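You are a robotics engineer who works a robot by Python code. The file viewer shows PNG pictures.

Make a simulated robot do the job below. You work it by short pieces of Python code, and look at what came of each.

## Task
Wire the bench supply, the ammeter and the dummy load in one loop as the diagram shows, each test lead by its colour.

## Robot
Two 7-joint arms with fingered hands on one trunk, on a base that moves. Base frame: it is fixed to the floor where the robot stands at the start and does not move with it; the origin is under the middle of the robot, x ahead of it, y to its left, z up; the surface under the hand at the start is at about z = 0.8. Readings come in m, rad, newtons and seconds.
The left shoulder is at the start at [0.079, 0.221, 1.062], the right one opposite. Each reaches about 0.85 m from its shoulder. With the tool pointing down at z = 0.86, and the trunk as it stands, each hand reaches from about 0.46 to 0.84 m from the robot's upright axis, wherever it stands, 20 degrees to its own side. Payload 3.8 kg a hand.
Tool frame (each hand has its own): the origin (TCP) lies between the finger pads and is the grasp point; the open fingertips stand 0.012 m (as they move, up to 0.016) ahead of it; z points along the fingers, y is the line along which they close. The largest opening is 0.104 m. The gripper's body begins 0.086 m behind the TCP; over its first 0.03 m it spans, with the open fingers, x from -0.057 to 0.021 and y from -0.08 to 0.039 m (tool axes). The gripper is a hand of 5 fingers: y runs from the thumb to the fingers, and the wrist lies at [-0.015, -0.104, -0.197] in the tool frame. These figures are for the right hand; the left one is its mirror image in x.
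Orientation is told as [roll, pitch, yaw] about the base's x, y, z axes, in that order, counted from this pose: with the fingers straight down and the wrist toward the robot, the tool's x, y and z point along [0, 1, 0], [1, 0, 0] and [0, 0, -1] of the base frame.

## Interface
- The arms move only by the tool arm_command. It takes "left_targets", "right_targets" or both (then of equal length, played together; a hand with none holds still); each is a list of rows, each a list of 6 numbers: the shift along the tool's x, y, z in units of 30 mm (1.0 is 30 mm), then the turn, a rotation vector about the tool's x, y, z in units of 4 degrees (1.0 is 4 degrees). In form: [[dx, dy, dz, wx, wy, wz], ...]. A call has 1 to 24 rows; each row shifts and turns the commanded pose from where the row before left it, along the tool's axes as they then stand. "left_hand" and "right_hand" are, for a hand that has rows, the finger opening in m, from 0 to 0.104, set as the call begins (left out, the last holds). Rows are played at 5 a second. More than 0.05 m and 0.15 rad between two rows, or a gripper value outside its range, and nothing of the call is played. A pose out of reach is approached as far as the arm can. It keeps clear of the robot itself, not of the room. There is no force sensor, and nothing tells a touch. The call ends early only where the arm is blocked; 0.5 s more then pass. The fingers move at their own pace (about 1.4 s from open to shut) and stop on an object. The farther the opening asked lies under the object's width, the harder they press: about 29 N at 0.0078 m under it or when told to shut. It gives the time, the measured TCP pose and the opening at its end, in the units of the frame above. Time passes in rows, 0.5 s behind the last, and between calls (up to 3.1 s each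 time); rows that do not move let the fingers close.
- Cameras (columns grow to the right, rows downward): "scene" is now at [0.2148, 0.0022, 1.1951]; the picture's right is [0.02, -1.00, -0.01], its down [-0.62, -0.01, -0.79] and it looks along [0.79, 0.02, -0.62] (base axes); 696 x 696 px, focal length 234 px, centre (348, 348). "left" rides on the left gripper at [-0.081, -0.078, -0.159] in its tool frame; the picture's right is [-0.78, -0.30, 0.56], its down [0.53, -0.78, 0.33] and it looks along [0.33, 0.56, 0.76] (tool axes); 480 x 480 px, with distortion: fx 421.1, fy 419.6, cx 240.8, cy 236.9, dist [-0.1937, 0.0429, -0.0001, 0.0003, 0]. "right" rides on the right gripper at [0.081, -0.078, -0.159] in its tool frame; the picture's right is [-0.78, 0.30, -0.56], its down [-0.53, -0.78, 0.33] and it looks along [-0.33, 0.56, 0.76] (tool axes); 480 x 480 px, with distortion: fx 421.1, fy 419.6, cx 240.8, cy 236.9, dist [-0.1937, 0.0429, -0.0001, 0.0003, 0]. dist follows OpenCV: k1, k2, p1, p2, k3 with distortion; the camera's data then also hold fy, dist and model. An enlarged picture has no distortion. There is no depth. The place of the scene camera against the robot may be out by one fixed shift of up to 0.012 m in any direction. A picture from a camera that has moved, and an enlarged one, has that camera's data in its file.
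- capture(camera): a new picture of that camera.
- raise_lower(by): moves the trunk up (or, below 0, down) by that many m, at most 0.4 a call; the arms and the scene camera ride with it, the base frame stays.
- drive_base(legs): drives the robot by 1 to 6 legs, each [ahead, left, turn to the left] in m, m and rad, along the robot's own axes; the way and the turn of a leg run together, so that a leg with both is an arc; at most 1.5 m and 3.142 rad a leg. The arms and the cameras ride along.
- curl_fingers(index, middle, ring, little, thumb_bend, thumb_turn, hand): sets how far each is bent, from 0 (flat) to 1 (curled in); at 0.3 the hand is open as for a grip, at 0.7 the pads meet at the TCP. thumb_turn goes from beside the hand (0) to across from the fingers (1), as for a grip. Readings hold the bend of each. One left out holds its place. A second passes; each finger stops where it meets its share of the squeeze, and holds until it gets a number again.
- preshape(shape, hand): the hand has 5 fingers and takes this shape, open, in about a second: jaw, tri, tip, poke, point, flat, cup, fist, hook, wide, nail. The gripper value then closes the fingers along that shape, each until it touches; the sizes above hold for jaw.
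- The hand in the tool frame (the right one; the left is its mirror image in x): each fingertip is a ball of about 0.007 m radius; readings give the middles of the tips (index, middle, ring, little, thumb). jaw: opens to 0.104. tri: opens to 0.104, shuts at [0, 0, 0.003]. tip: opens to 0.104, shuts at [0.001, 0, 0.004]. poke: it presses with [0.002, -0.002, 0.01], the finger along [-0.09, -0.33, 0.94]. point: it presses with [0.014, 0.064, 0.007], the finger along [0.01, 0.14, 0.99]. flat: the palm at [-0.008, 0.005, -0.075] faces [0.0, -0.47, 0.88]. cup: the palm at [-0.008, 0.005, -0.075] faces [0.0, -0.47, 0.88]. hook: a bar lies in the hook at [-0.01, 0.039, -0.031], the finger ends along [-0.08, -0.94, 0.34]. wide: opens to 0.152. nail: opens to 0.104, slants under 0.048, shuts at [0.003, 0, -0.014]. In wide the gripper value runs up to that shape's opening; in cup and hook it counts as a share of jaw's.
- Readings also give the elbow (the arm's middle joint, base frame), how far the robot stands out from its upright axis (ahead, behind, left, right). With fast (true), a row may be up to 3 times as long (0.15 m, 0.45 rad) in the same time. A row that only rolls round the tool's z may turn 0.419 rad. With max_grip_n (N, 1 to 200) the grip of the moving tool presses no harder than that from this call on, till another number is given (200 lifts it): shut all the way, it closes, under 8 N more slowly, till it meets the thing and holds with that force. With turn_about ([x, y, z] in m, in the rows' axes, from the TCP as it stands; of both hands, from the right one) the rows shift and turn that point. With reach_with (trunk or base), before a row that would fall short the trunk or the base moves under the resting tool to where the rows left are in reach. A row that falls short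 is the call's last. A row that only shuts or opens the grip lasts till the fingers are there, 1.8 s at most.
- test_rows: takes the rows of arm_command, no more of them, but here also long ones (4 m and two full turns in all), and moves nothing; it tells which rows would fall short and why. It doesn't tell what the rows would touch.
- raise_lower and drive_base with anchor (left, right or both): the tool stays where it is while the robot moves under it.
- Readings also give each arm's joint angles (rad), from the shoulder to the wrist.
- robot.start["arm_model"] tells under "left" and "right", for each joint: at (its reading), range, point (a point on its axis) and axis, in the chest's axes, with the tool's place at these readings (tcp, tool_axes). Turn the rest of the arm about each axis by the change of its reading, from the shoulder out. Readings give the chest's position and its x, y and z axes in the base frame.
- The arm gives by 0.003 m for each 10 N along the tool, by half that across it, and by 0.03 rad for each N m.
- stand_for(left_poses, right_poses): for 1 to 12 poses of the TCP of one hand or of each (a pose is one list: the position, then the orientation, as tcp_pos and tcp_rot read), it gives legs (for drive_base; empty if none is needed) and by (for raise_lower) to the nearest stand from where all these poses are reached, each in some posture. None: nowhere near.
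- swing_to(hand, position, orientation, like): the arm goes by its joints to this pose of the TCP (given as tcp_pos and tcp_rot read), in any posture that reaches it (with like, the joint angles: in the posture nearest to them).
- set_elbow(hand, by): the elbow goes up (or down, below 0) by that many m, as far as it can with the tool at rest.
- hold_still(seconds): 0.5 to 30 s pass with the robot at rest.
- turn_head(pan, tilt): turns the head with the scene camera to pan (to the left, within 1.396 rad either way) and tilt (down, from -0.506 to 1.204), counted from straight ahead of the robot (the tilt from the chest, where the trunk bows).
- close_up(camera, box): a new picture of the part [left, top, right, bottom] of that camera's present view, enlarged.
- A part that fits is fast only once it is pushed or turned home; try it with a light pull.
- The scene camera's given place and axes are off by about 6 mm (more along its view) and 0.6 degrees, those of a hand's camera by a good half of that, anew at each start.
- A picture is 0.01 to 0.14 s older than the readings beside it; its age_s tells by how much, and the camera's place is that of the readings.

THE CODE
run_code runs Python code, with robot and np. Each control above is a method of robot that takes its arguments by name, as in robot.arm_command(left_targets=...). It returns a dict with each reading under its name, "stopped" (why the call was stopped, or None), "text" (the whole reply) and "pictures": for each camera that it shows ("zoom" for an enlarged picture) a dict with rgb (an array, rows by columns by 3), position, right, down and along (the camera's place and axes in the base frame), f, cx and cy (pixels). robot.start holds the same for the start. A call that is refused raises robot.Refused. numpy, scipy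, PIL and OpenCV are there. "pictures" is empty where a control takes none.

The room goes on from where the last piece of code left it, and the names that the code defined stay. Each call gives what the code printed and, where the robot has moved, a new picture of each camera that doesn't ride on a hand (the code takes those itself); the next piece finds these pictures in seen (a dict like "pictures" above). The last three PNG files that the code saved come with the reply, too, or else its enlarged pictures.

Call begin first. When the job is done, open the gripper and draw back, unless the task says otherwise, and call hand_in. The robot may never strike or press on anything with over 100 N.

Request:
begin()

```text
The code runs in /workdir/runs/start0.
time: 0.0
left_tcp_pos: [0.5621, 0.1416, 1.1795]
left_tcp_rot: [0.0, 0.001, -0.001]
left_width: 0.1039
left_shape: jaw
left_bend: [0.3, 0.3, 0.3, 0.3, 0.3, 0.97]
left_fingertips: [[-0.0061, 0.0572, 0.0024], [0.0105, 0.0587, 0.0043], [0.0272, 0.0593, -0.0004], [0.0424, 0.0565, -0.0196], [0.0007, -0.0594, 0.0028]]
left_joint angles: [1.995, 0.49, -0.815, 1.491, 1.073, -2.011, 0.728]
left_elbow: [0.3376, 0.3397, 1.1276]
right_tcp_pos: [0.5516, -0.2691, 1.18]
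right_tcp_rot: [0.001, -0.002, 0.0]
right_width: 0.1038
right_shape: jaw
right_bend: [0.3, 0.3, 0.3, 0.3, 0.3, 0.97]
right_fingertips: [[0.0059, 0.0581, 0.0024], [-0.0116, 0.0591, 0.0041], [-0.0281, 0.0595, -0.0006], [-0.0433, 0.0575, -0.0189], [-0.0005, -0.0588, 0.002]]
right_joint angles: [2.014, 0.819, -0.841, 1.531, -1.908, 1.932, -2.604]
right_elbow: [0.2887, -0.4198, 1.1213]
trunk travel left (down, up): [-0.15, 0.306]
robot x, y, heading: [-0.0027, -0.0004, 0.005]
stands out: [0.638, 0.316, 0.42, 0.498]
chest position: [0.0404, 0.0, 1.073]
chest axes: [[0.97, 0.0, -0.2431], [0.0, 1.0, 0.0], [0.2431, 0.0, 0.97]]
head pan, tilt: [0.021, 0.417]
at 0 s; pictures: scene
```

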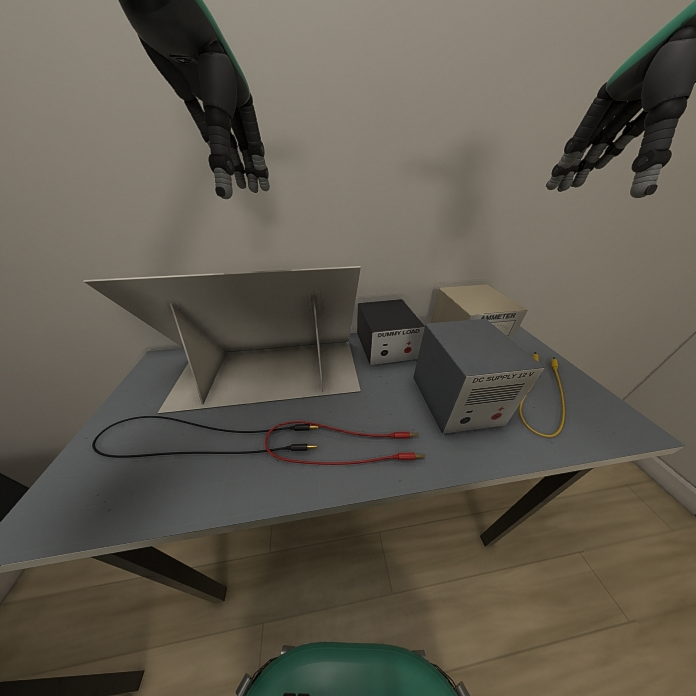

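```python
import numpy as np, cv2
from PIL import Image
print(robot.start.keys())
print(robot.start['arm_model'])
p=robot.start['pictures']['scene']
print({k:v for k,v in p.items() if k!='rgb'})
def save(pic,name): Image.fromarray(pic['rgb']).save(name)
r=robot.close_up(camera='scene',box=[350,270,590,460]); save(r['pictures']['zoom'],'a.png')
print({k:v for k,v in r['pictures']['zoom'].items() if k!='rgb'}, r['pictures']['zoom']['rgb'].shape)
r=robot.close_up(camera='scene',box=[70,240,450,500]); save(r['pictures']['zoom'],'b.png')
r=robot.capture(camera='left'); l=r['pictures']['left']
print({k:v for k,v in l.items() if k!='rgb'})
r=robot.capture(camera='right'); rr=r['pictures']['right']
Image.fromarray(np.hstack([l['rgb'],rr['rgb']])).save('c.png')
```

```text
dict_keys(['stopped', 'text', 'time', 'left_tcp_pos', 'left_tcp_rot', 'left_width', 'left_shape', 'left_bend', 'left_fingertips', 'left_joint angles', 'left_elbow', 'right_tcp_pos', 'right_tcp_rot', 'right_width', 'right_shape', 'right_bend', 'right_fingertips', 'right_joint angles', 'right_elbow', 'trunk travel left (down, up)', 'robot x, y, heading', 'stands out', 'chest position', 'chest axes', 'head pan, tilt', 'pictures', 'arm_model'])
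{'left': {'at': [1.99561, 0.49131, -0.81542, 1.49121, 1.0739, -2.0101, 0.72833], 'range': [[-1.15192, 2.96706], [-0.40143, 2.56563], [-2.56563, 2.56563], [0.03491, 2.51327], [-2.86234, 2.86234], [-2.00713, 2.00713], [-3.00197, 3.00197]], 'point': [[0.0396, 0.1521, 0.0002], [0.0396, 0.2211, 0.0002], [0.1099, 0.2625, 0.032], [0.275, 0.3399, 0.1291], [0.3085, 0.2921, 0.2212], [0.3294, 0.1578, 0.398], [0.3722, 0.1578, 0.3634]], 'axis': [[0.0, -1.0, 0.0], [-0.4125, 0.0, 0.9109], [-0.8032, -0.4717, -0.3637], [0.5949, -0.6045, -0.5298], [-0.0938, 0.6024, -0.7927], [-0.4182, -0.7464, -0.5177], [-0.7778, -0.0001, 0.6285]], 'slides': [False, False, False, False, False, False, False], 'tcp': [0.4786, 0.1428, 0.232], 'tool_axes': [[-0.0002, 1.0, -0.0001], [0.97, 0.0002, 0.243], [0.243, -0.0001, -0.97]]}, 'right': {'at': [2.01446, 0.81838, -0.84177, 1.52996, -1.90852, 1.93156, -2.60316], 'range': [[-1.15192, 2.96706], [-0.40143, 2.56563], [-2.56563, 2.56563], [0.03491, 2.51327], [-2.86234, 2.86234], [-2.00713, 2.00713], [-3.00197, 3.00197]], 'point': [[0.0396, -0.152, 0.0002], [0.0396, -0.2211, 0.0002], [0.0936, -0.285, 0.0259], [0.2259, -0.4192, 0.1106], [0.2681, -0.391, 0.2072], [0.3195, -0.2841, 0.396], [0.3623, -0.2841, 0.3614]], 'axis': [[0.0, -1.0, 0.0], [0.4296, 0.0, -0.903], [0.6172, -0.73, 0.2936], [-0.7595, -0.4552, 0.4647], [0.2306, 0.4795, 0.8467], [-0.3223, 0.8587, -0.3985], [0.7776, 0.0001, -0.6287]], 'slides': [False, False, False, False, False, False, False], 'tcp': [0.4687, -0.2691, 0.23], 'tool_axes': [[0.0001, 1.0, 0.0002], [0.9701, -0.0001, 0.2427], [0.2427, 0.0002, -0.9701]]}}
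{'position': array([0.2148, 0.0022, 1.1951]), 'right': array([ 0.0199, -0.9998, -0.005 ]), 'down': array([-0.6152, -0.0083, -0.7884]), 'along': array([ 0.7881,  0.0188, -0.6152]), 'f': 233.5, 'cx': 348.0, 'cy': 348.0, 'age_s': 0.026}
{'position': array([0.2148, 0.0022, 1.1951]), 'right': array([ 0.0199, -0.9998, -0.005 ]), 'down': array([-0.6152, -0.0083, -0.7884]), 'along': array([ 0.7881,  0.0188, -0.6152]), 'f': 677.3, 'cx': -5.8, 'cy': 298.7, 'age_s': 0.026} (696, 696, 3)
{'position': array([0.4832, 0.0603, 1.3389]), 'right': array([-0.2952, -0.7762, -0.5571]), 'down': array([-0.7767,  0.5346, -0.3332]), 'along': array([ 0.5565,  0.3343, -0.7607]), 'f': 421.1, 'cx': 240.8, 'cy': 236.9, 'fy': 419.6, 'dist': array([-1.937e-01,  4.290e-02, -1.000e-04,  3.000e-04,  0.000e+00]), 'model': 'radial', 'age_s': 0.036}
at 0 s; pictures: a.png, b.png, c.png
```

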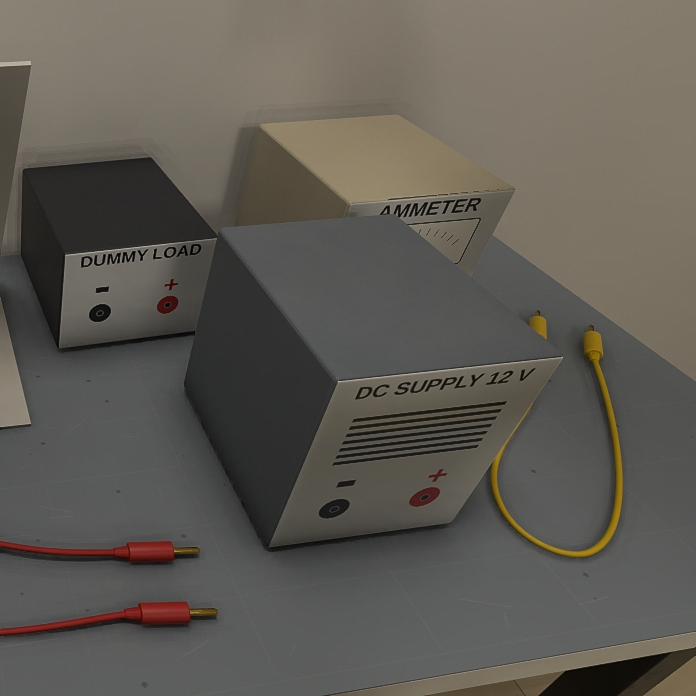

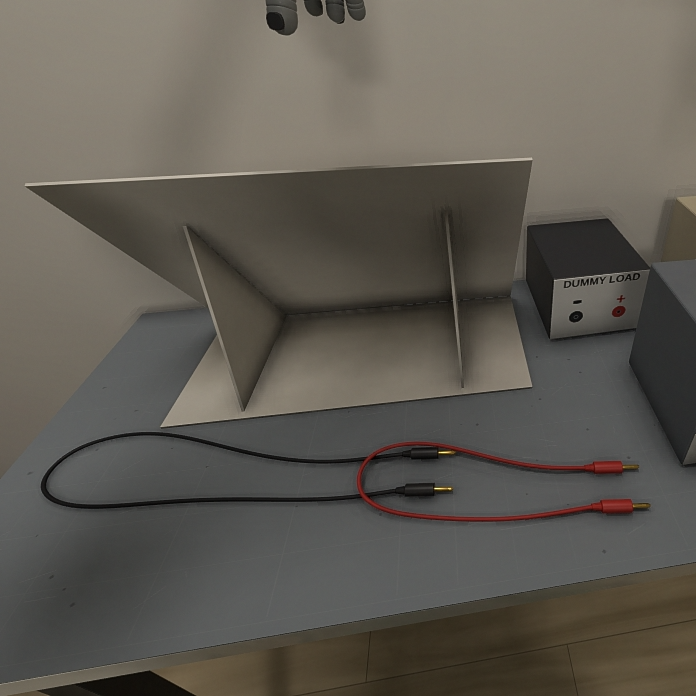

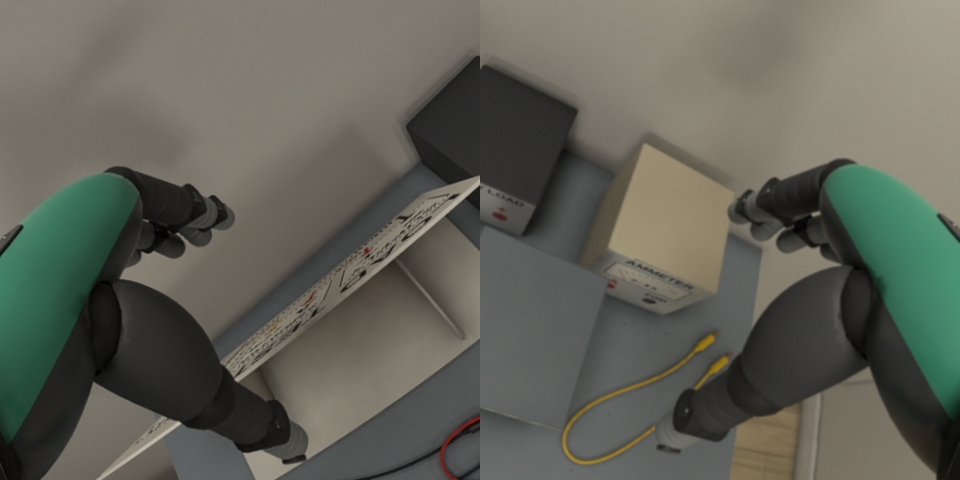

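```python
from scipy.spatial.transform import Rotation as Rot
np.set_printoptions(precision=4,suppress=True,linewidth=150)
R0=np.array([[0,1,0],[1,0,0],[0,0,-1.]]).T
def rpy2R(r): return Rot.from_euler('xyz',r).as_matrix()@R0
def R2rpy(R): return Rot.from_matrix(R@R0.T).as_euler('xyz')
def ray(p,u,v):
    if 'dist' in p and p.get('dist') is not None and np.any(np.array(p['dist'])!=0):
        K=np.array([[p['f'],0,p['cx']],[0,p.get('fy',p['f']),p['cy']],[0,0,1]])
        x,y=cv2.undistortPointsIter(np.array([[[u,v]]],float),K,np.array(p['dist']),None,None,(3,100,1e-9))[0,0]
    else:
        x=(u-p['cx'])/p['f']; y=(v-p['cy'])/p.get('fy',p['f'])
    d=np.array(p['along'])+x*np.array(p['right'])+y*np.array(p['down'])
    return np.array(p['position']),d/np.linalg.norm(d)
def onz(p,u,v,z=0.8):
    o,d=ray(p,u,v); return o+d*(z-o[2])/d[2]
def proj(p,X):
    X=np.atleast_2d(X)-p['position']
    c=np.stack([X@p['right'],X@p['down'],X@p['along']],1)
    x=c[:,0]/c[:,2]; y=c[:,1]/c[:,2]
    if 'dist' in p and p.get('dist') is not None:
        k1,k2,p1,p2,k3=p['dist']; r2=x*x+y*y; s=1+k1*r2+k2*r2**2
        x,y=x*s+2*p1*x*y+p2*(r2+2*x*x),y*s+p1*(r2+2*y*y)+2*p2*x*y
    return np.stack([p['f']*x+p['cx'],p.get('fy',p['f'])*y+p['cy']],1).squeeze()
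def tri(obs):
    A=np.zeros((3,3));b=np.zeros(3)
    rs=[ray(*o) for o in obs]
    for o,d in rs:
        M=np.eye(3)-np.outer(d,d);A+=M;b+=M@o
    X=np.linalg.solve(A,b)
    return X,[round(float(np.linalg.norm(np.cross(X-o,d))),4) for o,d in rs]
S0=robot.start['pictures']['scene']
for n,(u,v) in dict(tbl_fr=(683,449),tbl_fl=(0,566),tbl_bl=(147,350),base_fl=(160,411),base_fr=(360,391),base_br=(349,342),load_fl=(371,365),sup_fl=(445,434),sup_fr=(507,426),sup_bl=(414,378),red1=(403,435),red2=(407,457),blk1=(302,427),blk2=(300,448),blkloop=(94,445),redloop=(266,445),y1=(536,357),y2=(555,363),yloop=(548,437)).items():
    print(n,onz(S0,u,v))
print(robot.start['text'])
```

```text
tbl_fr [ 0.4406 -0.5798  0.8   ]
tbl_fl [0.2689 0.4435 0.8   ]
tbl_bl [0.7046 0.5647 0.8   ]
base_fl [0.5055 0.3962 0.8   ]
base_fr [ 0.5658 -0.0155  0.8   ]
base_br [0.7487 0.012  0.8   ]
load_fl [ 0.6523 -0.0449  0.8   ]
sup_fl [ 0.4628 -0.1717  0.8   ]
sup_fr [ 0.4819 -0.2956  0.8   ]
sup_bl [ 0.6081 -0.1436  0.8   ]
red1 [ 0.4595 -0.0932  0.8   ]
red2 [ 0.4178 -0.0932  0.8   ]
blk1 [0.4731 0.0977 0.8   ]
blk2 [0.4309 0.0938 0.8   ]
blkloop [0.4302 0.4671 0.8   ]
redloop [0.4355 0.1561 0.8   ]
y1 [ 0.6895 -0.4762  0.8   ]
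y2 [ 0.6665 -0.5095  0.8   ]
yloop [ 0.4599 -0.3589  0.8   ]
time: 0.0
left_tcp_pos: [0.5621, 0.1416, 1.1795]
left_tcp_rot: [0.0, 0.001, -0.001]
left_width: 0.1039
left_shape: jaw
left_bend: [0.3, 0.3, 0.3, 0.3, 0.3, 0.97]
left_fingertips: [[-0.0061, 0.0572, 0.0024], [0.0105, 0.0587, 0.0043], [0.0272, 0.0593, -0.0004], [0.0424, 0.0565, -0.0196], [0.0007, -0.0594, 0.0028]]
left_joint angles: [1.995, 0.49, -0.815, 1.491, 1.073, -2.011, 0.728]
left_elbow: [0.3376, 0.3397, 1.1276]
right_tcp_pos: [0.5516, -0.2691, 1.18]
right_tcp_rot: [0.001, -0.002, 0.0]
right_width: 0.1038
right_shape: jaw
right_bend: [0.3, 0.3, 0.3, 0.3, 0.3, 0.97]
right_fingertips: [[0.0059, 0.0581, 0.0024], [-0.0116, 0.0591, 0.0041], [-0.0281, 0.0595, -0.0006], [-0.0433, 0.0575, -0.0189], [-0.0005, -0.0588, 0.002]]
right_joint angles: [2.014, 0.819, -0.841, 1.531, -1.908, 1.932, -2.604]
right_elbow: [0.2887, -0.4198, 1.1213]
trunk travel left (down, up): [-0.15, 0.306]
robot x, y, heading: [-0.0027, -0.0004, 0.005]
stands out: [0.638, 0.316, 0.42, 0.498]
chest position: [0.0404, 0.0, 1.073]
chest axes: [[0.97, 0.0, -0.2431], [0.0, 1.0, 0.0], [0.2431, 0.0, 0.97]]
head pan, tilt: [0.021, 0.417]
at 0 s; pictures: none, as the robot has not moved
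```

```python
print(tri([(S0,84,281),(l,99,478)]))
print(tri([(S0,360,267),(l,480,177)]))
print('load top back left',tri([(S0,358,304),(l,406,125)]))
print('amm top back left',tri([(S0,440,287),(rr,645-480,143)]))
print('amm top back right',tri([(S0,488,284),(rr,733-480,190)]))
print('amm top front right',tri([(S0,527,310),(rr,715-480,293)]))
print('amm top front left',tri([(S0,471,315),(rr,607-480,250)]))
print('sup top back right',tri([(S0,487,319),(rr,606-480,277)]))
print('sup top front right',tri([(S0,544,368),(rr,562-480,430)]))
print('y1',tri([(S0,536,357),(rr,706-480,342)]))
print('y2',tri([(S0,555,363),(rr,718-480,366)]))
ST=dict(robot.start)
def upd(r):
    for k,v in r.items():
        if k not in('pictures','text'): ST[k]=v
    if r.get('stopped'): print('STOPPED:',r['stopped'])
    return r
def pose(h): return np.array(ST[h+'_tcp_pos'],float),rpy2R(ST[h+'_tcp_rot'])
def mkrows(p0,Ra,wps,step=0.03,ang=0.1):
    rows=[];p=np.array(p0,float);R=Ra.copy()
    for p1,R1 in wps:
        p1=np.array(p1,float)
        rv=Rot.from_matrix(R.T@R1).as_rotvec()
        n=max(1,int(np.ceil(max(np.linalg.norm(p1-p)/step,np.linalg.norm(rv)/ang)-1e-6)))
        dp=(p1-p)/n;dR=Rot.from_rotvec(rv/n).as_matrix()
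        for i in range(n):
            rows.append(list(R.T@dp/0.03)+list(np.degrees(rv/n)/4))
            R=R@dR;p=p+dp
    return [[float(x) for x in r] for r in rows]
def play(h,rows,**kw):
    r=None
    for i in range(0,len(rows),24):
        r=upd(robot.arm_command(**{h+'_targets':rows[i:i+24]},**kw))
        if r.get('stopped'): break
    return r
def move(h,p1,R1=None,step=0.03,ang=0.1,w=None,quiet=False,**kw):
    p0,Ra=pose(h)
    if R1 is None:R1=Ra
    if w is not None: kw[h+'_hand']=w
    r=play(h,mkrows(p0,Ra,[(p1,R1)],step,ang),**kw)
    p,R=pose(h)
    if not quiet: print(h,'at',p,'err',p-np.array(p1),'rot err deg',np.degrees(Rot.from_matrix(R@R1.T).as_rotvec()).round(2),'w',ST[h+'_width'])
    return r
def test(h,wps):
    p0,Ra=pose(h)
    r=robot.test_rows(**{h+'_targets':mkrows(p0,Ra,wps,0.2,0.6)})
    return r['text']
def cap(c): return robot.capture(camera=c)['pictures'][c]
def zoom(c,box): return robot.close_up(camera=c,box=[int(round(b)) for b in box])['pictures']['zoom']
CAM={'left':(np.array([-0.081,-0.078,-0.159]),None),'right':(np.array([0.081,-0.078,-0.159]),None)}
for h,pic in(('left',l),('right',rr)):
    p,R=pose(h)
    CAM[h]=(R.T@(pic['position']-p),R.T@np.stack([pic['right'],pic['down'],pic['along']],1))
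print(CAM)
```

```text
(array([0.547 , 0.4091, 1.0603]), [0.0008, 0.0008])
(array([ 0.6173, -0.0046,  1.0565]), [0.0052, 0.0052])
load top back left (array([ 0.8137, -0.01  ,  0.8855]), [0.0027, 0.0027])
amm top back left (array([ 0.8136, -0.227 ,  0.9399]), [0.0042, 0.0042])
amm top back right (array([ 0.8347, -0.3601,  0.9405]), [0.0069, 0.0069])
amm top front right (array([ 0.6913, -0.3862,  0.9375]), [0.004, 0.004])
amm top front left (array([ 0.6649, -0.2508,  0.9395]), [0.004, 0.004])
sup top back right (array([ 0.6318, -0.2634,  0.9506]), [0.0069, 0.0069])
sup top front right (array([ 0.4866, -0.2877,  0.949 ]), [0.0047, 0.0047])
y1 (array([ 0.684 , -0.4638,  0.8066]), [0.0049, 0.0049])
y2 (array([ 0.6595, -0.495 ,  0.8079]), [0.0045, 0.0045])
{'left': (array([-0.0814, -0.079 , -0.1593]), array([[-0.7765,  0.5338,  0.3349],
       [-0.2939, -0.7769,  0.5569],
       [ 0.5574,  0.334 ,  0.7601]])), 'right': (array([ 0.0811, -0.078 , -0.1597]), array([[-0.7759, -0.5348, -0.3343],
       [ 0.2979, -0.7779,  0.5534],
       [-0.556 ,  0.3298,  0.7629]]))}
at 0 s; pictures: none, as the robot has not moved
```

```python
th=np.radians(9.5)
N=np.array([np.cos(th),np.sin(th),0]);T=np.array([-np.sin(th),np.cos(th),0]);Z=np.array([0,0,1.])
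def W(n,t,z): return n*N+t*T+z*Z
def ntz(X): return np.array([X@N,X@T,X[2]])
def campose(h,C,along,right):
    a=np.array(along,float);a/=np.linalg.norm(a)
    r=np.array(right,float);r-=a*(r@a);r/=np.linalg.norm(r)
    d=np.cross(a,r)
    R=np.stack([r,d,a],1)@CAM[h][1].T
    R=Rot.from_matrix(R).as_matrix()
    return np.array(C)-R@CAM[h][0],R
r=upd(robot.raise_lower(by=0.15));print(r['text'])
p,R=campose('left',W(0.70,0.22,1.38),-Z,-T)
print(p,ntz(p),R2rpy(R))
print(test('left',[(p,R)]))
```

```text
time: 2.5
left_tcp_pos: [0.5633, 0.1418, 1.3289]
left_tcp_rot: [0.0, 0.005, 0.0]
left_width: 0.1039
left_shape: jaw
left_bend: [0.3, 0.3, 0.3, 0.3, 0.3, 0.97]
left_fingertips: [[-0.0061, 0.0572, 0.0024], [0.0105, 0.0587, 0.0043], [0.0272, 0.0593, -0.0004], [0.0424, 0.0565, -0.0196], [0.0007, -0.0594, 0.0028]]
left_joint angles: [1.7, 0.325, -0.641, 1.316, 0.784, -2.0, 0.541]
left_elbow: [0.3078, 0.2986, 1.2668]
right_tcp_pos: [0.5522, -0.27, 1.3281]
right_tcp_rot: [0.001, -0.004, 0.0]
right_width: 0.1038
right_shape: jaw
right_bend: [0.3, 0.3, 0.3, 0.3, 0.3, 0.97]
right_fingertips: [[0.0059, 0.0581, 0.0024], [-0.0116, 0.0591, 0.0041], [-0.0281, 0.0595, -0.0006], [-0.0433, 0.0575, -0.0189], [-0.0005, -0.0588, 0.002]]
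right_joint angles: [1.913, 0.785, -1.042, 1.368, -1.883, 1.766, -2.658]
right_elbow: [0.2415, -0.4108, 1.3004]
trunk travel left (down, up): [-0.3, 0.156]
robot x, y, heading: [-0.0027, -0.0004, 0.005]
stands out: [0.639, 0.316, 0.375, 0.486]
chest position: [-0.0088, 0.0003, 1.2287]
chest axes: [[0.9978, 0.0, -0.0664], [0.0, 1.0, 0.0001], [0.0664, -0.0001, 0.9978]]
head pan, tilt: [0.021, 0.417]
[0.6197 0.3243 1.1877] [0.6647 0.2176 1.1877] [-0.415   0.5906  0.5275]
every row is in reach
left fingertips at the last pose, as now bent (base frame): [[0.663, 0.344, 1.157], [0.653, 0.355, 1.15], [0.643, 0.369, 1.147], [0.636, 0.39, 1.158], [0.575, 0.299, 1.22]]
at 2 s; pictures: scene
```

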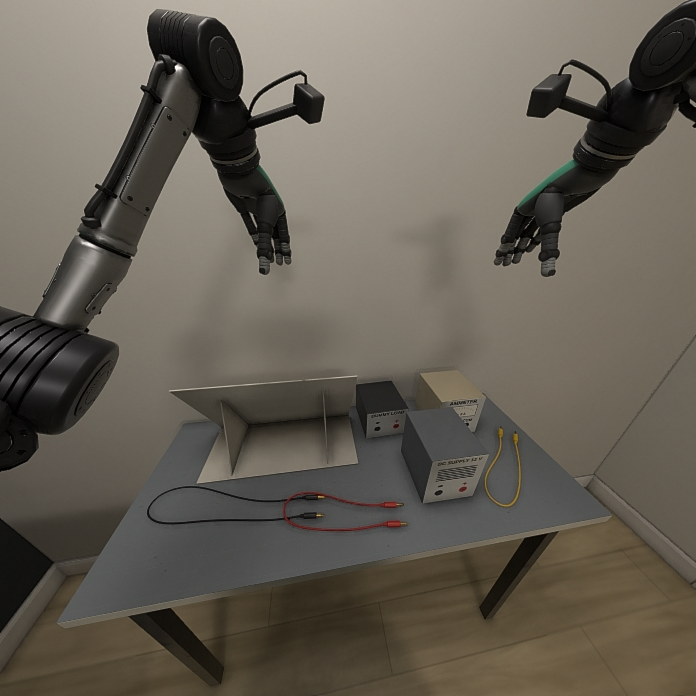

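```python
S1=seen['scene']
move('left',p,R)
L1=cap('left');save(L1,'a.png')
print(ST['left_elbow'],ST['left_joint angles'])
```

```text
left at [0.6188 0.3252 1.1895] err [-0.0009  0.0009  0.0018] rot err deg [-0.24 -0.25 -0.09] w 0.1039
[0.2849, 0.3597, 1.2537] [1.644, 0.56, -0.681, 0.663, 1.07, -1.836, 0.77]
at 5 s; pictures: scene, a.png
```

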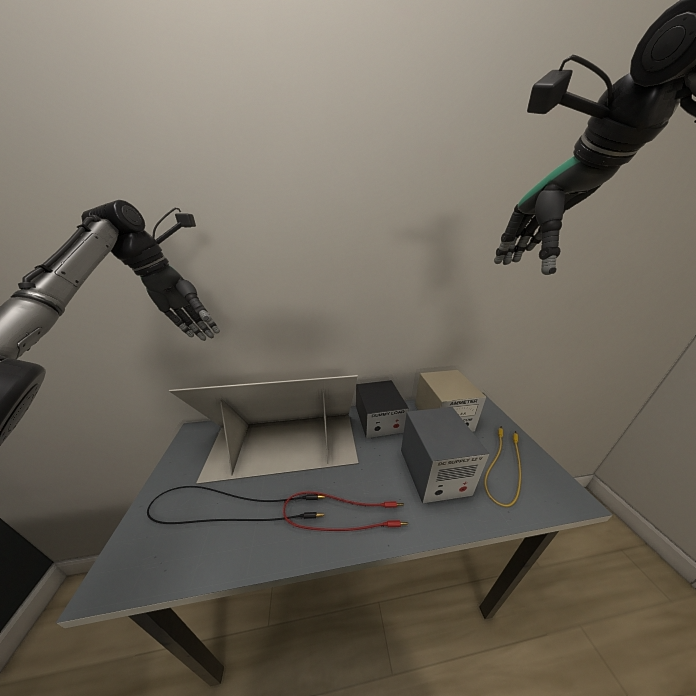

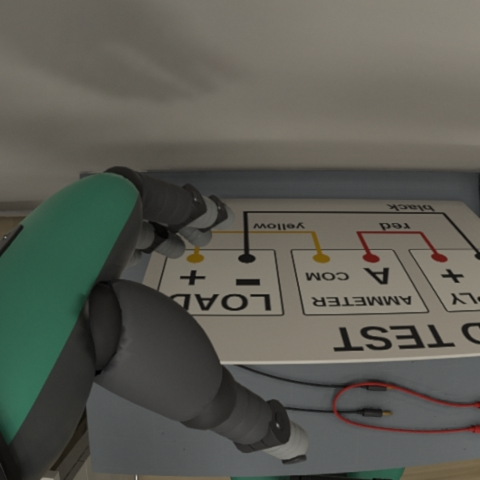

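```python
p,R=campose('left',W(0.70,0.10,1.40),-Z,-T)
move('left',p,R)
L2=cap('left')
z=zoom('left',[120,120,480,480])
Image.fromarray(np.hstack([L2['rgb'][::-1,::-1],cv2.resize(z['rgb'],(480,480))[::-1,::-1]])).save('a.png')
```

```text
left at [0.6386 0.2078 1.2079] err [-0.0009  0.0018  0.0002] rot err deg [ 0.54 -0.26 -0.02] w 0.1039
at 7 s; pictures: scene, a.png
```

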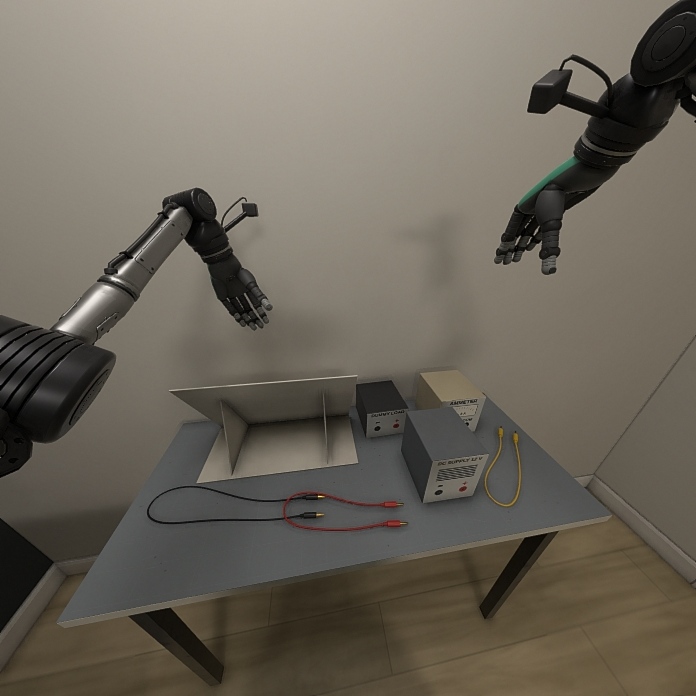

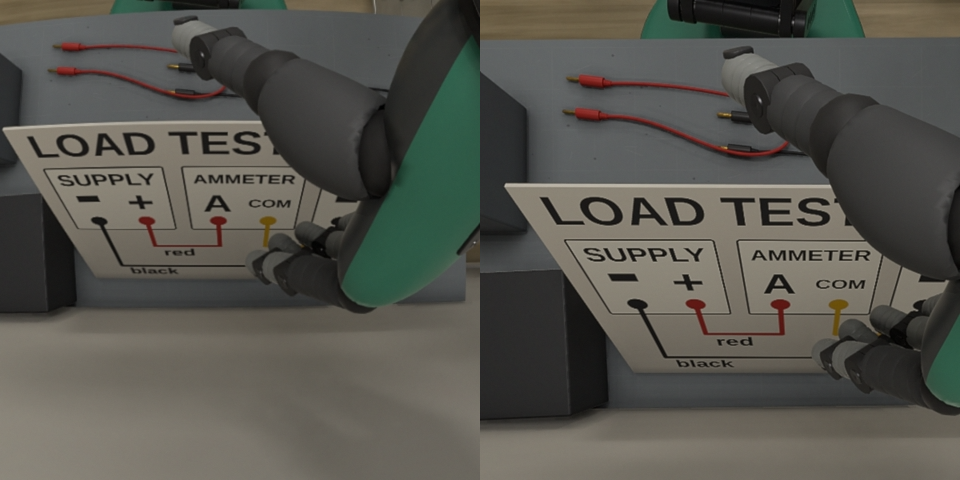

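```python
move('left',np.array([0.50,0.25,1.28]),rpy2R([0,0,0]))
PICS={}
def keep(name,pic):
    pic=dict(pic); pic['st']=dict(ST); PICS[name]=pic; return pic
keep('S0',S0);keep('S1',S1)
def zat(c,X,half,base=None):
    b=base if base is not None else cap(c)
    u,v=proj(b,X)
    Wd=b['rgb'].shape[0]
    u=np.clip(u,half,Wd-half);v=np.clip(v,half,Wd-half)
    return zoom(c,[u-half,v-half,u+half,v+half])
r=upd(robot.turn_head(pan=-0.35,tilt=0.7))
z=keep('s_a',zat('scene',W(0.6,-0.33,0.86),110));save(z,'a.png')
print({k:v for k,v in z.items() if k not in('rgb','st')})
```

```text
left at [0.5005 0.2496 1.2797] err [ 0.0005 -0.0004 -0.0003] rot err deg [-0.17  0.17  0.17] w 0.1039
{'position': array([ 0.1193, -0.0339,  1.3566]), 'right': array([-0.3425, -0.9393,  0.0217]), 'down': array([-0.6522,  0.2211, -0.7251]), 'along': array([ 0.6763, -0.2625, -0.6883]), 'f': 738.8, 'cx': 357.5, 'cy': 373.3, 'age_s': 0.029}
at 10 s; pictures: scene, a.png
```

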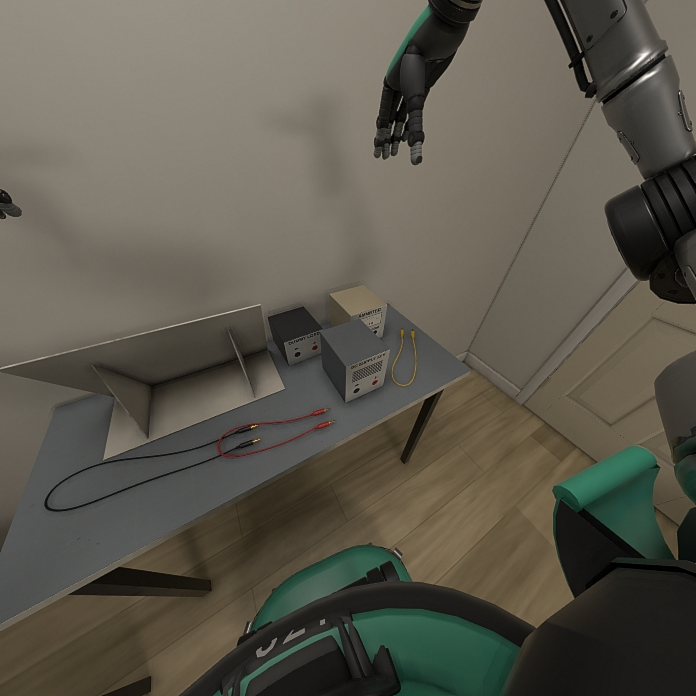

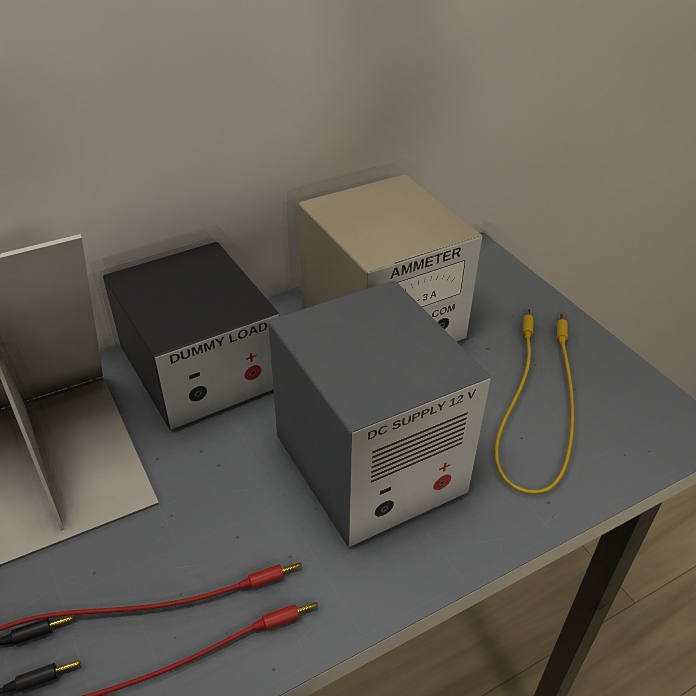

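```python
S2=keep('S2',seen['scene'])
print('corner',ntz(onz(S2,462,362,0)),ntz(onz(S2,520,405,0)),ntz(onz(S2,555,440,0)))
print('wall floor left',ntz(onz(S1,65,575,0)),ntz(onz(S1,590,487,0)),ntz(onz(S1,690,570,0)))
print('legs',ntz(onz(S1,215,683,0)),ntz(onz(S1,485,617,0)))
print('table',[ntz(onz(S1,*q)) for q in[(57,622),(611,516),(183,423)]])
r=upd(robot.turn_head(pan=-1.39,tilt=0.7));a=cap('scene')
r=upd(robot.turn_head(pan=1.39,tilt=0.7));b=cap('scene')
Image.fromarray(np.hstack([b['rgb'],a['rgb']])).save('a.png')
r=upd(robot.turn_head(pan=0,tilt=0.7))
```

```text
corner [ 0.7643 -1.5123  0.    ] [ 0.2918 -1.5414  0.    ] [ 0.0378 -1.493   0.    ]
wall floor left [0.7682 1.1669 0.    ] [ 0.7662 -1.5672  0.    ] [ 0.3768 -1.6161  0.    ]
legs [0.3755 0.4048 0.    ] [ 0.3805 -0.6058  0.    ]
table [array([0.3376, 0.4381, 0.8   ]), array([ 0.3388, -0.6492,  0.8   ]), array([0.7828, 0.4402, 0.8   ])]
at 17 s; pictures: scene, a.png
```

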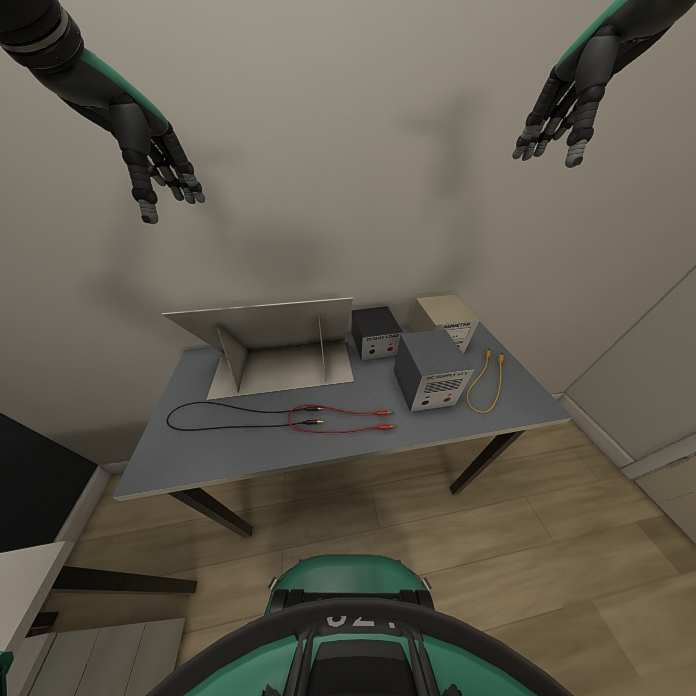

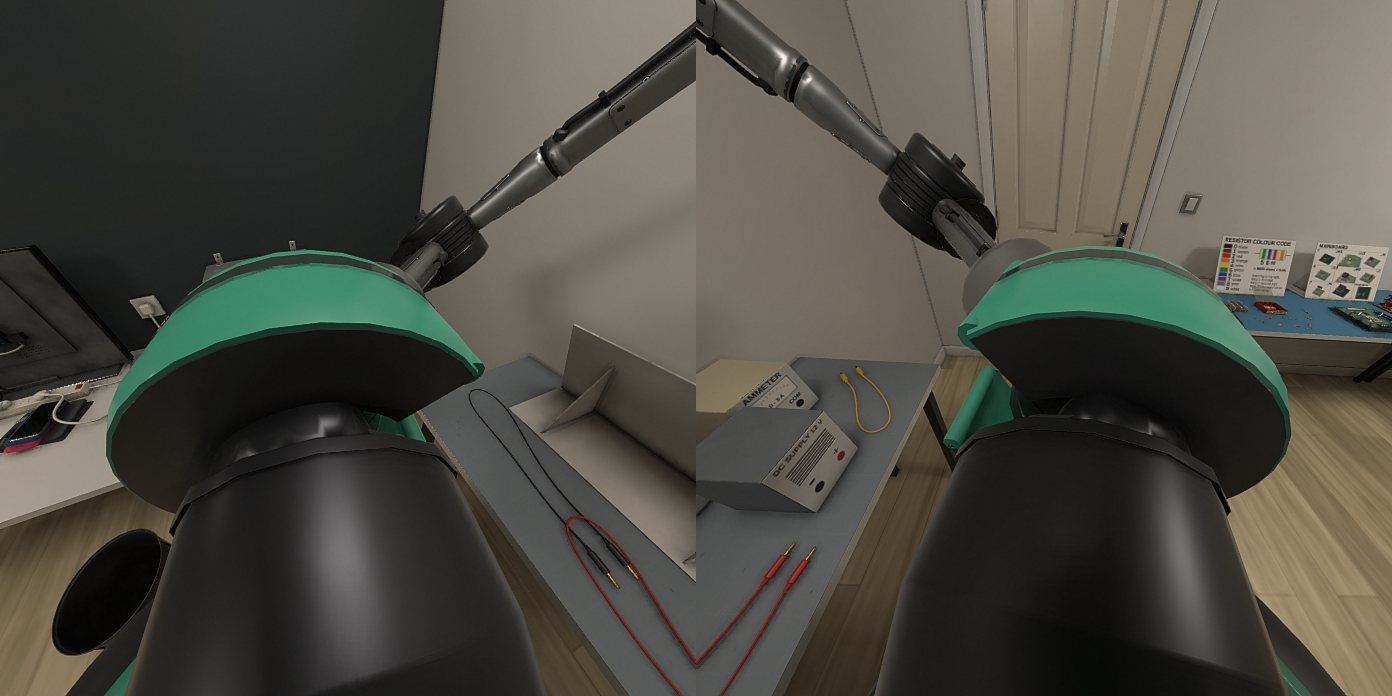

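```python
def drive_to(n,t,hd=9.5,**kw):
    x,y,h=ST['robot x, y, heading']
    G=W(n,t,0)[:2]-np.array([x,y]); c,s=np.cos(h),np.sin(h)
    dh=np.radians(hd)-h
    legs=[]
    a,lf=c*G[0]+s*G[1],-s*G[0]+c*G[1]
    if abs(dh)>0.004:
        # arc: body twist giving that displacement
        V=np.array([[np.sin(dh),-(1-np.cos(dh))],[1-np.cos(dh),np.sin(dh)]])/dh
        a,lf=np.linalg.solve(V,[a,lf])
    r=upd(robot.drive_base(legs=[[float(a),float(lf),float(dh)]],**kw))
    x,y,h=ST['robot x, y, heading']
    print('base n,t,hd',ntz(np.array([x,y,0]))[:2],np.degrees(h))
    return r
r=drive_to(-0.05,-0.52)
print(r['text'])
z=keep('s_b',zat('scene',W(0.6,-0.33,0.86),110));save(z,'a.png')
```

```text
base n,t,hd [-0.0521 -0.5151] 8.766254265501596
time: 20.6
left_tcp_pos: [0.4916, -0.1963, 1.2787]
left_tcp_rot: [-0.006, 0.005, 0.158]
left_width: 0.1039
left_shape: jaw
left_bend: [0.3, 0.3, 0.3, 0.3, 0.3, 0.97]
left_fingertips: [[-0.0061, 0.0572, 0.0024], [0.0105, 0.0587, 0.0043], [0.0272, 0.0593, -0.0004], [0.0424, 0.0565, -0.0196], [0.0007, -0.0594, 0.0028]]
left_joint angles: [1.621, 0.878, -0.787, 1.737, 1.204, -1.864, 0.651]
left_elbow: [0.1945, -0.0571, 1.2484]
right_tcp_pos: [0.6218, -0.701, 1.3295]
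right_tcp_rot: [0.0, 0.0, 0.154]
right_width: 0.1038
right_shape: jaw
right_bend: [0.3, 0.3, 0.3, 0.3, 0.3, 0.97]
right_fingertips: [[0.0059, 0.0581, 0.0024], [-0.0116, 0.0591, 0.0041], [-0.0281, 0.0595, -0.0006], [-0.0433, 0.0575, -0.0189], [-0.0005, -0.0588, 0.002]]
right_joint angles: [1.918, 0.791, -1.059, 1.37, -1.873, 1.756, -2.655]
right_elbow: [0.3322, -0.8881, 1.3049]
trunk travel left (down, up): [-0.303, 0.153]
robot x, y, heading: [0.0336, -0.5166, 0.153]
stands out: [0.628, 0.321, 0.511, 0.487]
chest position: [0.0239, -0.5212, 1.2322]
chest axes: [[0.9862, 0.1533, -0.0632], [-0.1535, 0.9881, 0.0006], [0.0626, 0.0091, 0.998]]
head pan, tilt: [0.002, 0.698]
at 21 s; pictures: scene, a.png
```

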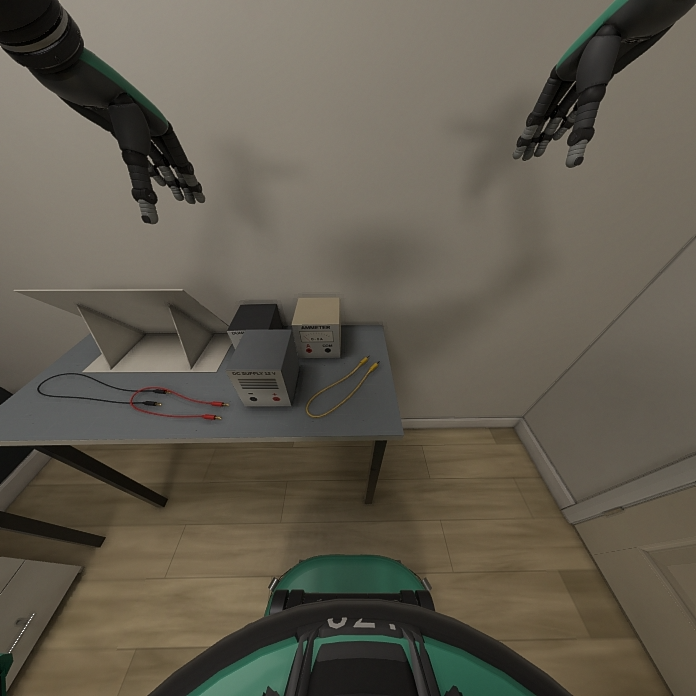

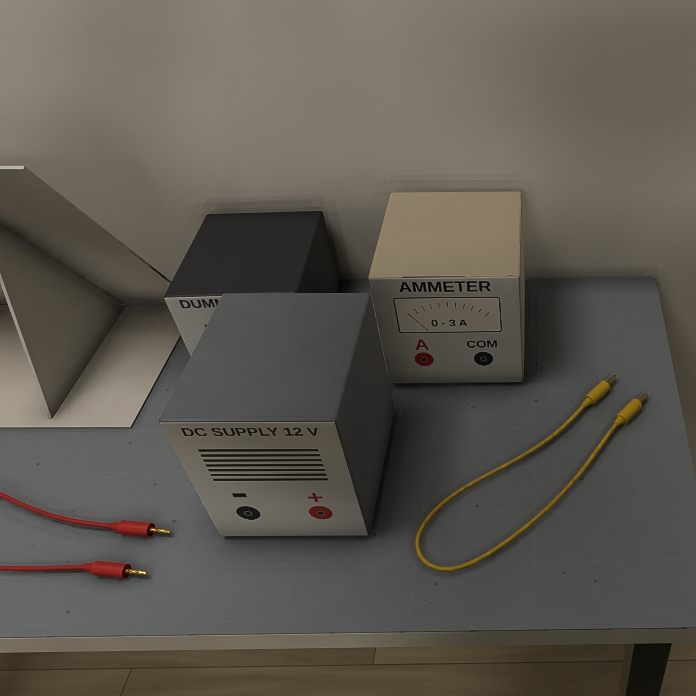

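```python
keep('S3',seen['scene'])
r=upd(robot.raise_lower(by=-0.15))
b=keep('S4',cap('scene'))
z1=keep('s_c',zat('scene',W(0.62,-0.43,0.86),58,b));save(z1,'a.png')
z2=keep('s_d',zat('scene',W(0.43,-0.30,0.86),58,b));save(z2,'b.png')
z3=keep('s_e',zat('scene',W(0.53,-0.53,0.8),58,b));save(z3,'c.png')
```

```text
at 23 s; pictures: scene, a.png, b.png, c.png
```

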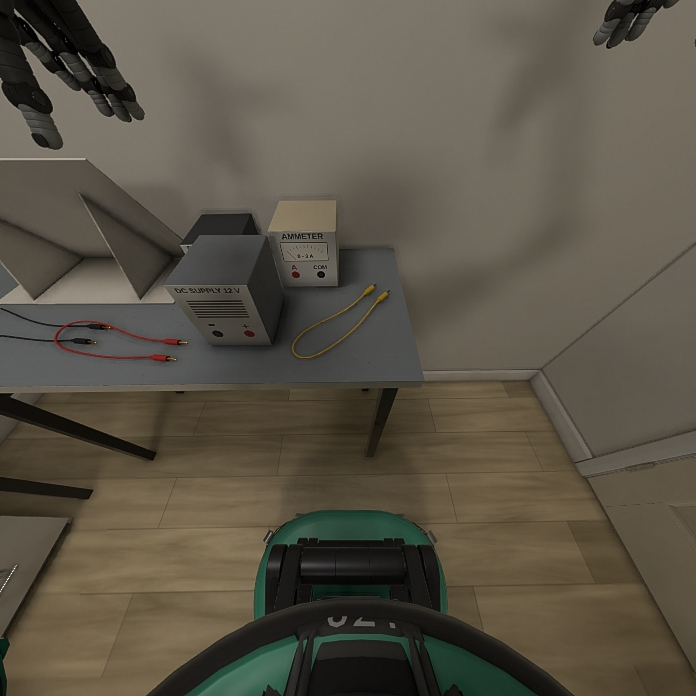

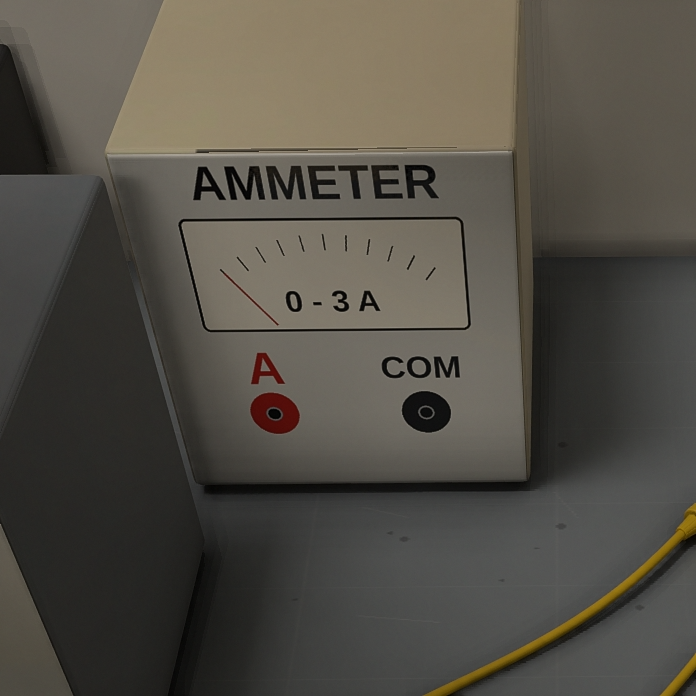

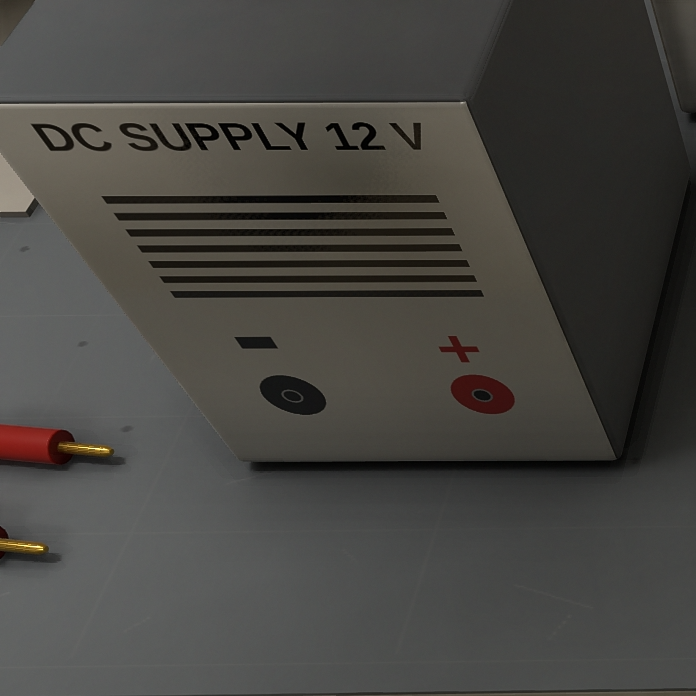

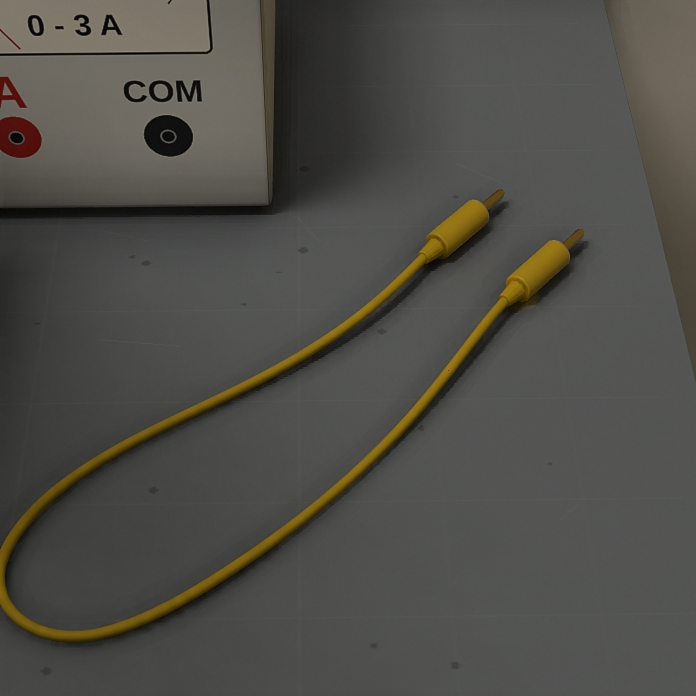

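```python
print(pose('right'),pose('left'))
def toolR(xdir,zdir):
    z=np.array(zdir,float);z/=np.linalg.norm(z);x=np.array(xdir,float);x-=z*(x@z);x/=np.linalg.norm(x)
    return np.stack([x,np.cross(z,x),z],1)
Rr=toolR(Z,N)
pr=W(0.50,-0.60,1.12)
print(test('right',[(pr,toolR(N+Z,N-Z))]))
move('right',pr,toolR(N+Z,N-Z))
def grip(h,w,n=1,**kw):
    return upd(robot.arm_command(**{h+'_targets':[[0]*6]*n,h+'_hand':w},**kw))
ims=[];ims2=[]
for sh in ['jaw','tri','tip']:
    upd(robot.preshape(shape=sh,hand='right'))
    for w in [0.04,0.014]:
        grip('right',w)
        print(sh,w,ST['right_width'],ST['right_bend'],ST['right_fingertips'])
    ims.append(cap('right')['rgb'])
    ims2.append(cv2.resize(zat('scene',pr+np.array([-0.03,0,0.04]),100)['rgb'],(480,480)))
Image.fromarray(np.vstack([np.hstack(ims),np.hstack(ims2)])).save('a.png')
print(ST['right_joint angles'])
```

```text
(array([ 0.6189, -0.7005,  1.1819]), array([[-0.1494,  0.9888,  0.0059],
       [ 0.9888,  0.1494,  0.0009],
       [ 0.    ,  0.006 , -1.    ]])) (array([ 0.4892, -0.1961,  1.1314]), array([[-0.1603,  0.9871,  0.001 ],
       [ 0.987 ,  0.1603, -0.0059],
       [-0.006 ,  0.    , -1.    ]]))
every row is in reach
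right fingertips at the last pose, as now bent (base frame): [[0.609, -0.564, 1.121], [0.598, -0.567, 1.108], [0.583, -0.57, 1.099], [0.559, -0.572, 1.102], [0.584, -0.45, 1.117]]
right at [ 0.5942 -0.5102  1.1178] err [ 0.002  -0.001  -0.0022] rot err deg [-0.06  0.36  0.11] w 0.1038
jaw 0.04 0.0402 [0.56, 0.55, 0.54, 0.54, 0.55, 1.0] [[0.0061, 0.0263, 0.0043], [-0.0109, 0.0265, 0.0038], [-0.0264, 0.0275, 0.0005], [-0.0436, 0.0303, -0.0118], [-0.0008, -0.0249, 0.0025]]
jaw 0.014 0.0121 [0.65, 0.65, 0.65, 0.64, 0.65, 1.0] [[0.0053, 0.0139, 0.0041], [-0.011, 0.0134, 0.004], [-0.0267, 0.0143, 0.0006], [-0.043, 0.0165, -0.0116], [-0.0001, -0.0141, 0.0031]]
tri 0.04 0.0403 [0.55, 0.55, 0.95, 0.96, 0.55, 1.0] [[0.0089, 0.0266, 0.0037], [-0.0092, 0.027, 0.0037], [-0.0244, -0.0068, -0.0553], [-0.036, -0.0083, -0.0624], [0.0007, -0.0282, 0.0035]]
tri 0.014 0.0123 [0.64, 0.65, 0.95, 0.96, 0.66, 1.0] [[0.008, 0.0134, 0.0035], [-0.0091, 0.0135, 0.0043], [-0.0244, -0.0068, -0.0553], [-0.036, -0.0083, -0.0624], [-0.0001, -0.0132, 0.0026]]
tip 0.04 0.038 [0.54, 0.93, 0.95, 0.96, 0.55, 1.0] [[-0.0003, 0.0267, 0.004], [-0.0086, -0.0041, -0.0464], [-0.0244, -0.0068, -0.0553], [-0.0362, -0.0081, -0.0614], [0.0002, -0.0277, 0.0031]]
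tip 0.014 0.0152 [0.71, 0.94, 0.96, 0.97, 0.65, 1.0] [[0.0029, 0.0072, 0.0026], [-0.0093, -0.004, -0.0497], [-0.0252, -0.0069, -0.0567], [-0.036, -0.0084, -0.0633], [-0.0006, -0.0086, 0.0013]]
[2.623, 0.298, -1.888, 1.737, -1.681, 1.892, -0.145]
at 40 s; pictures: scene, a.png
```

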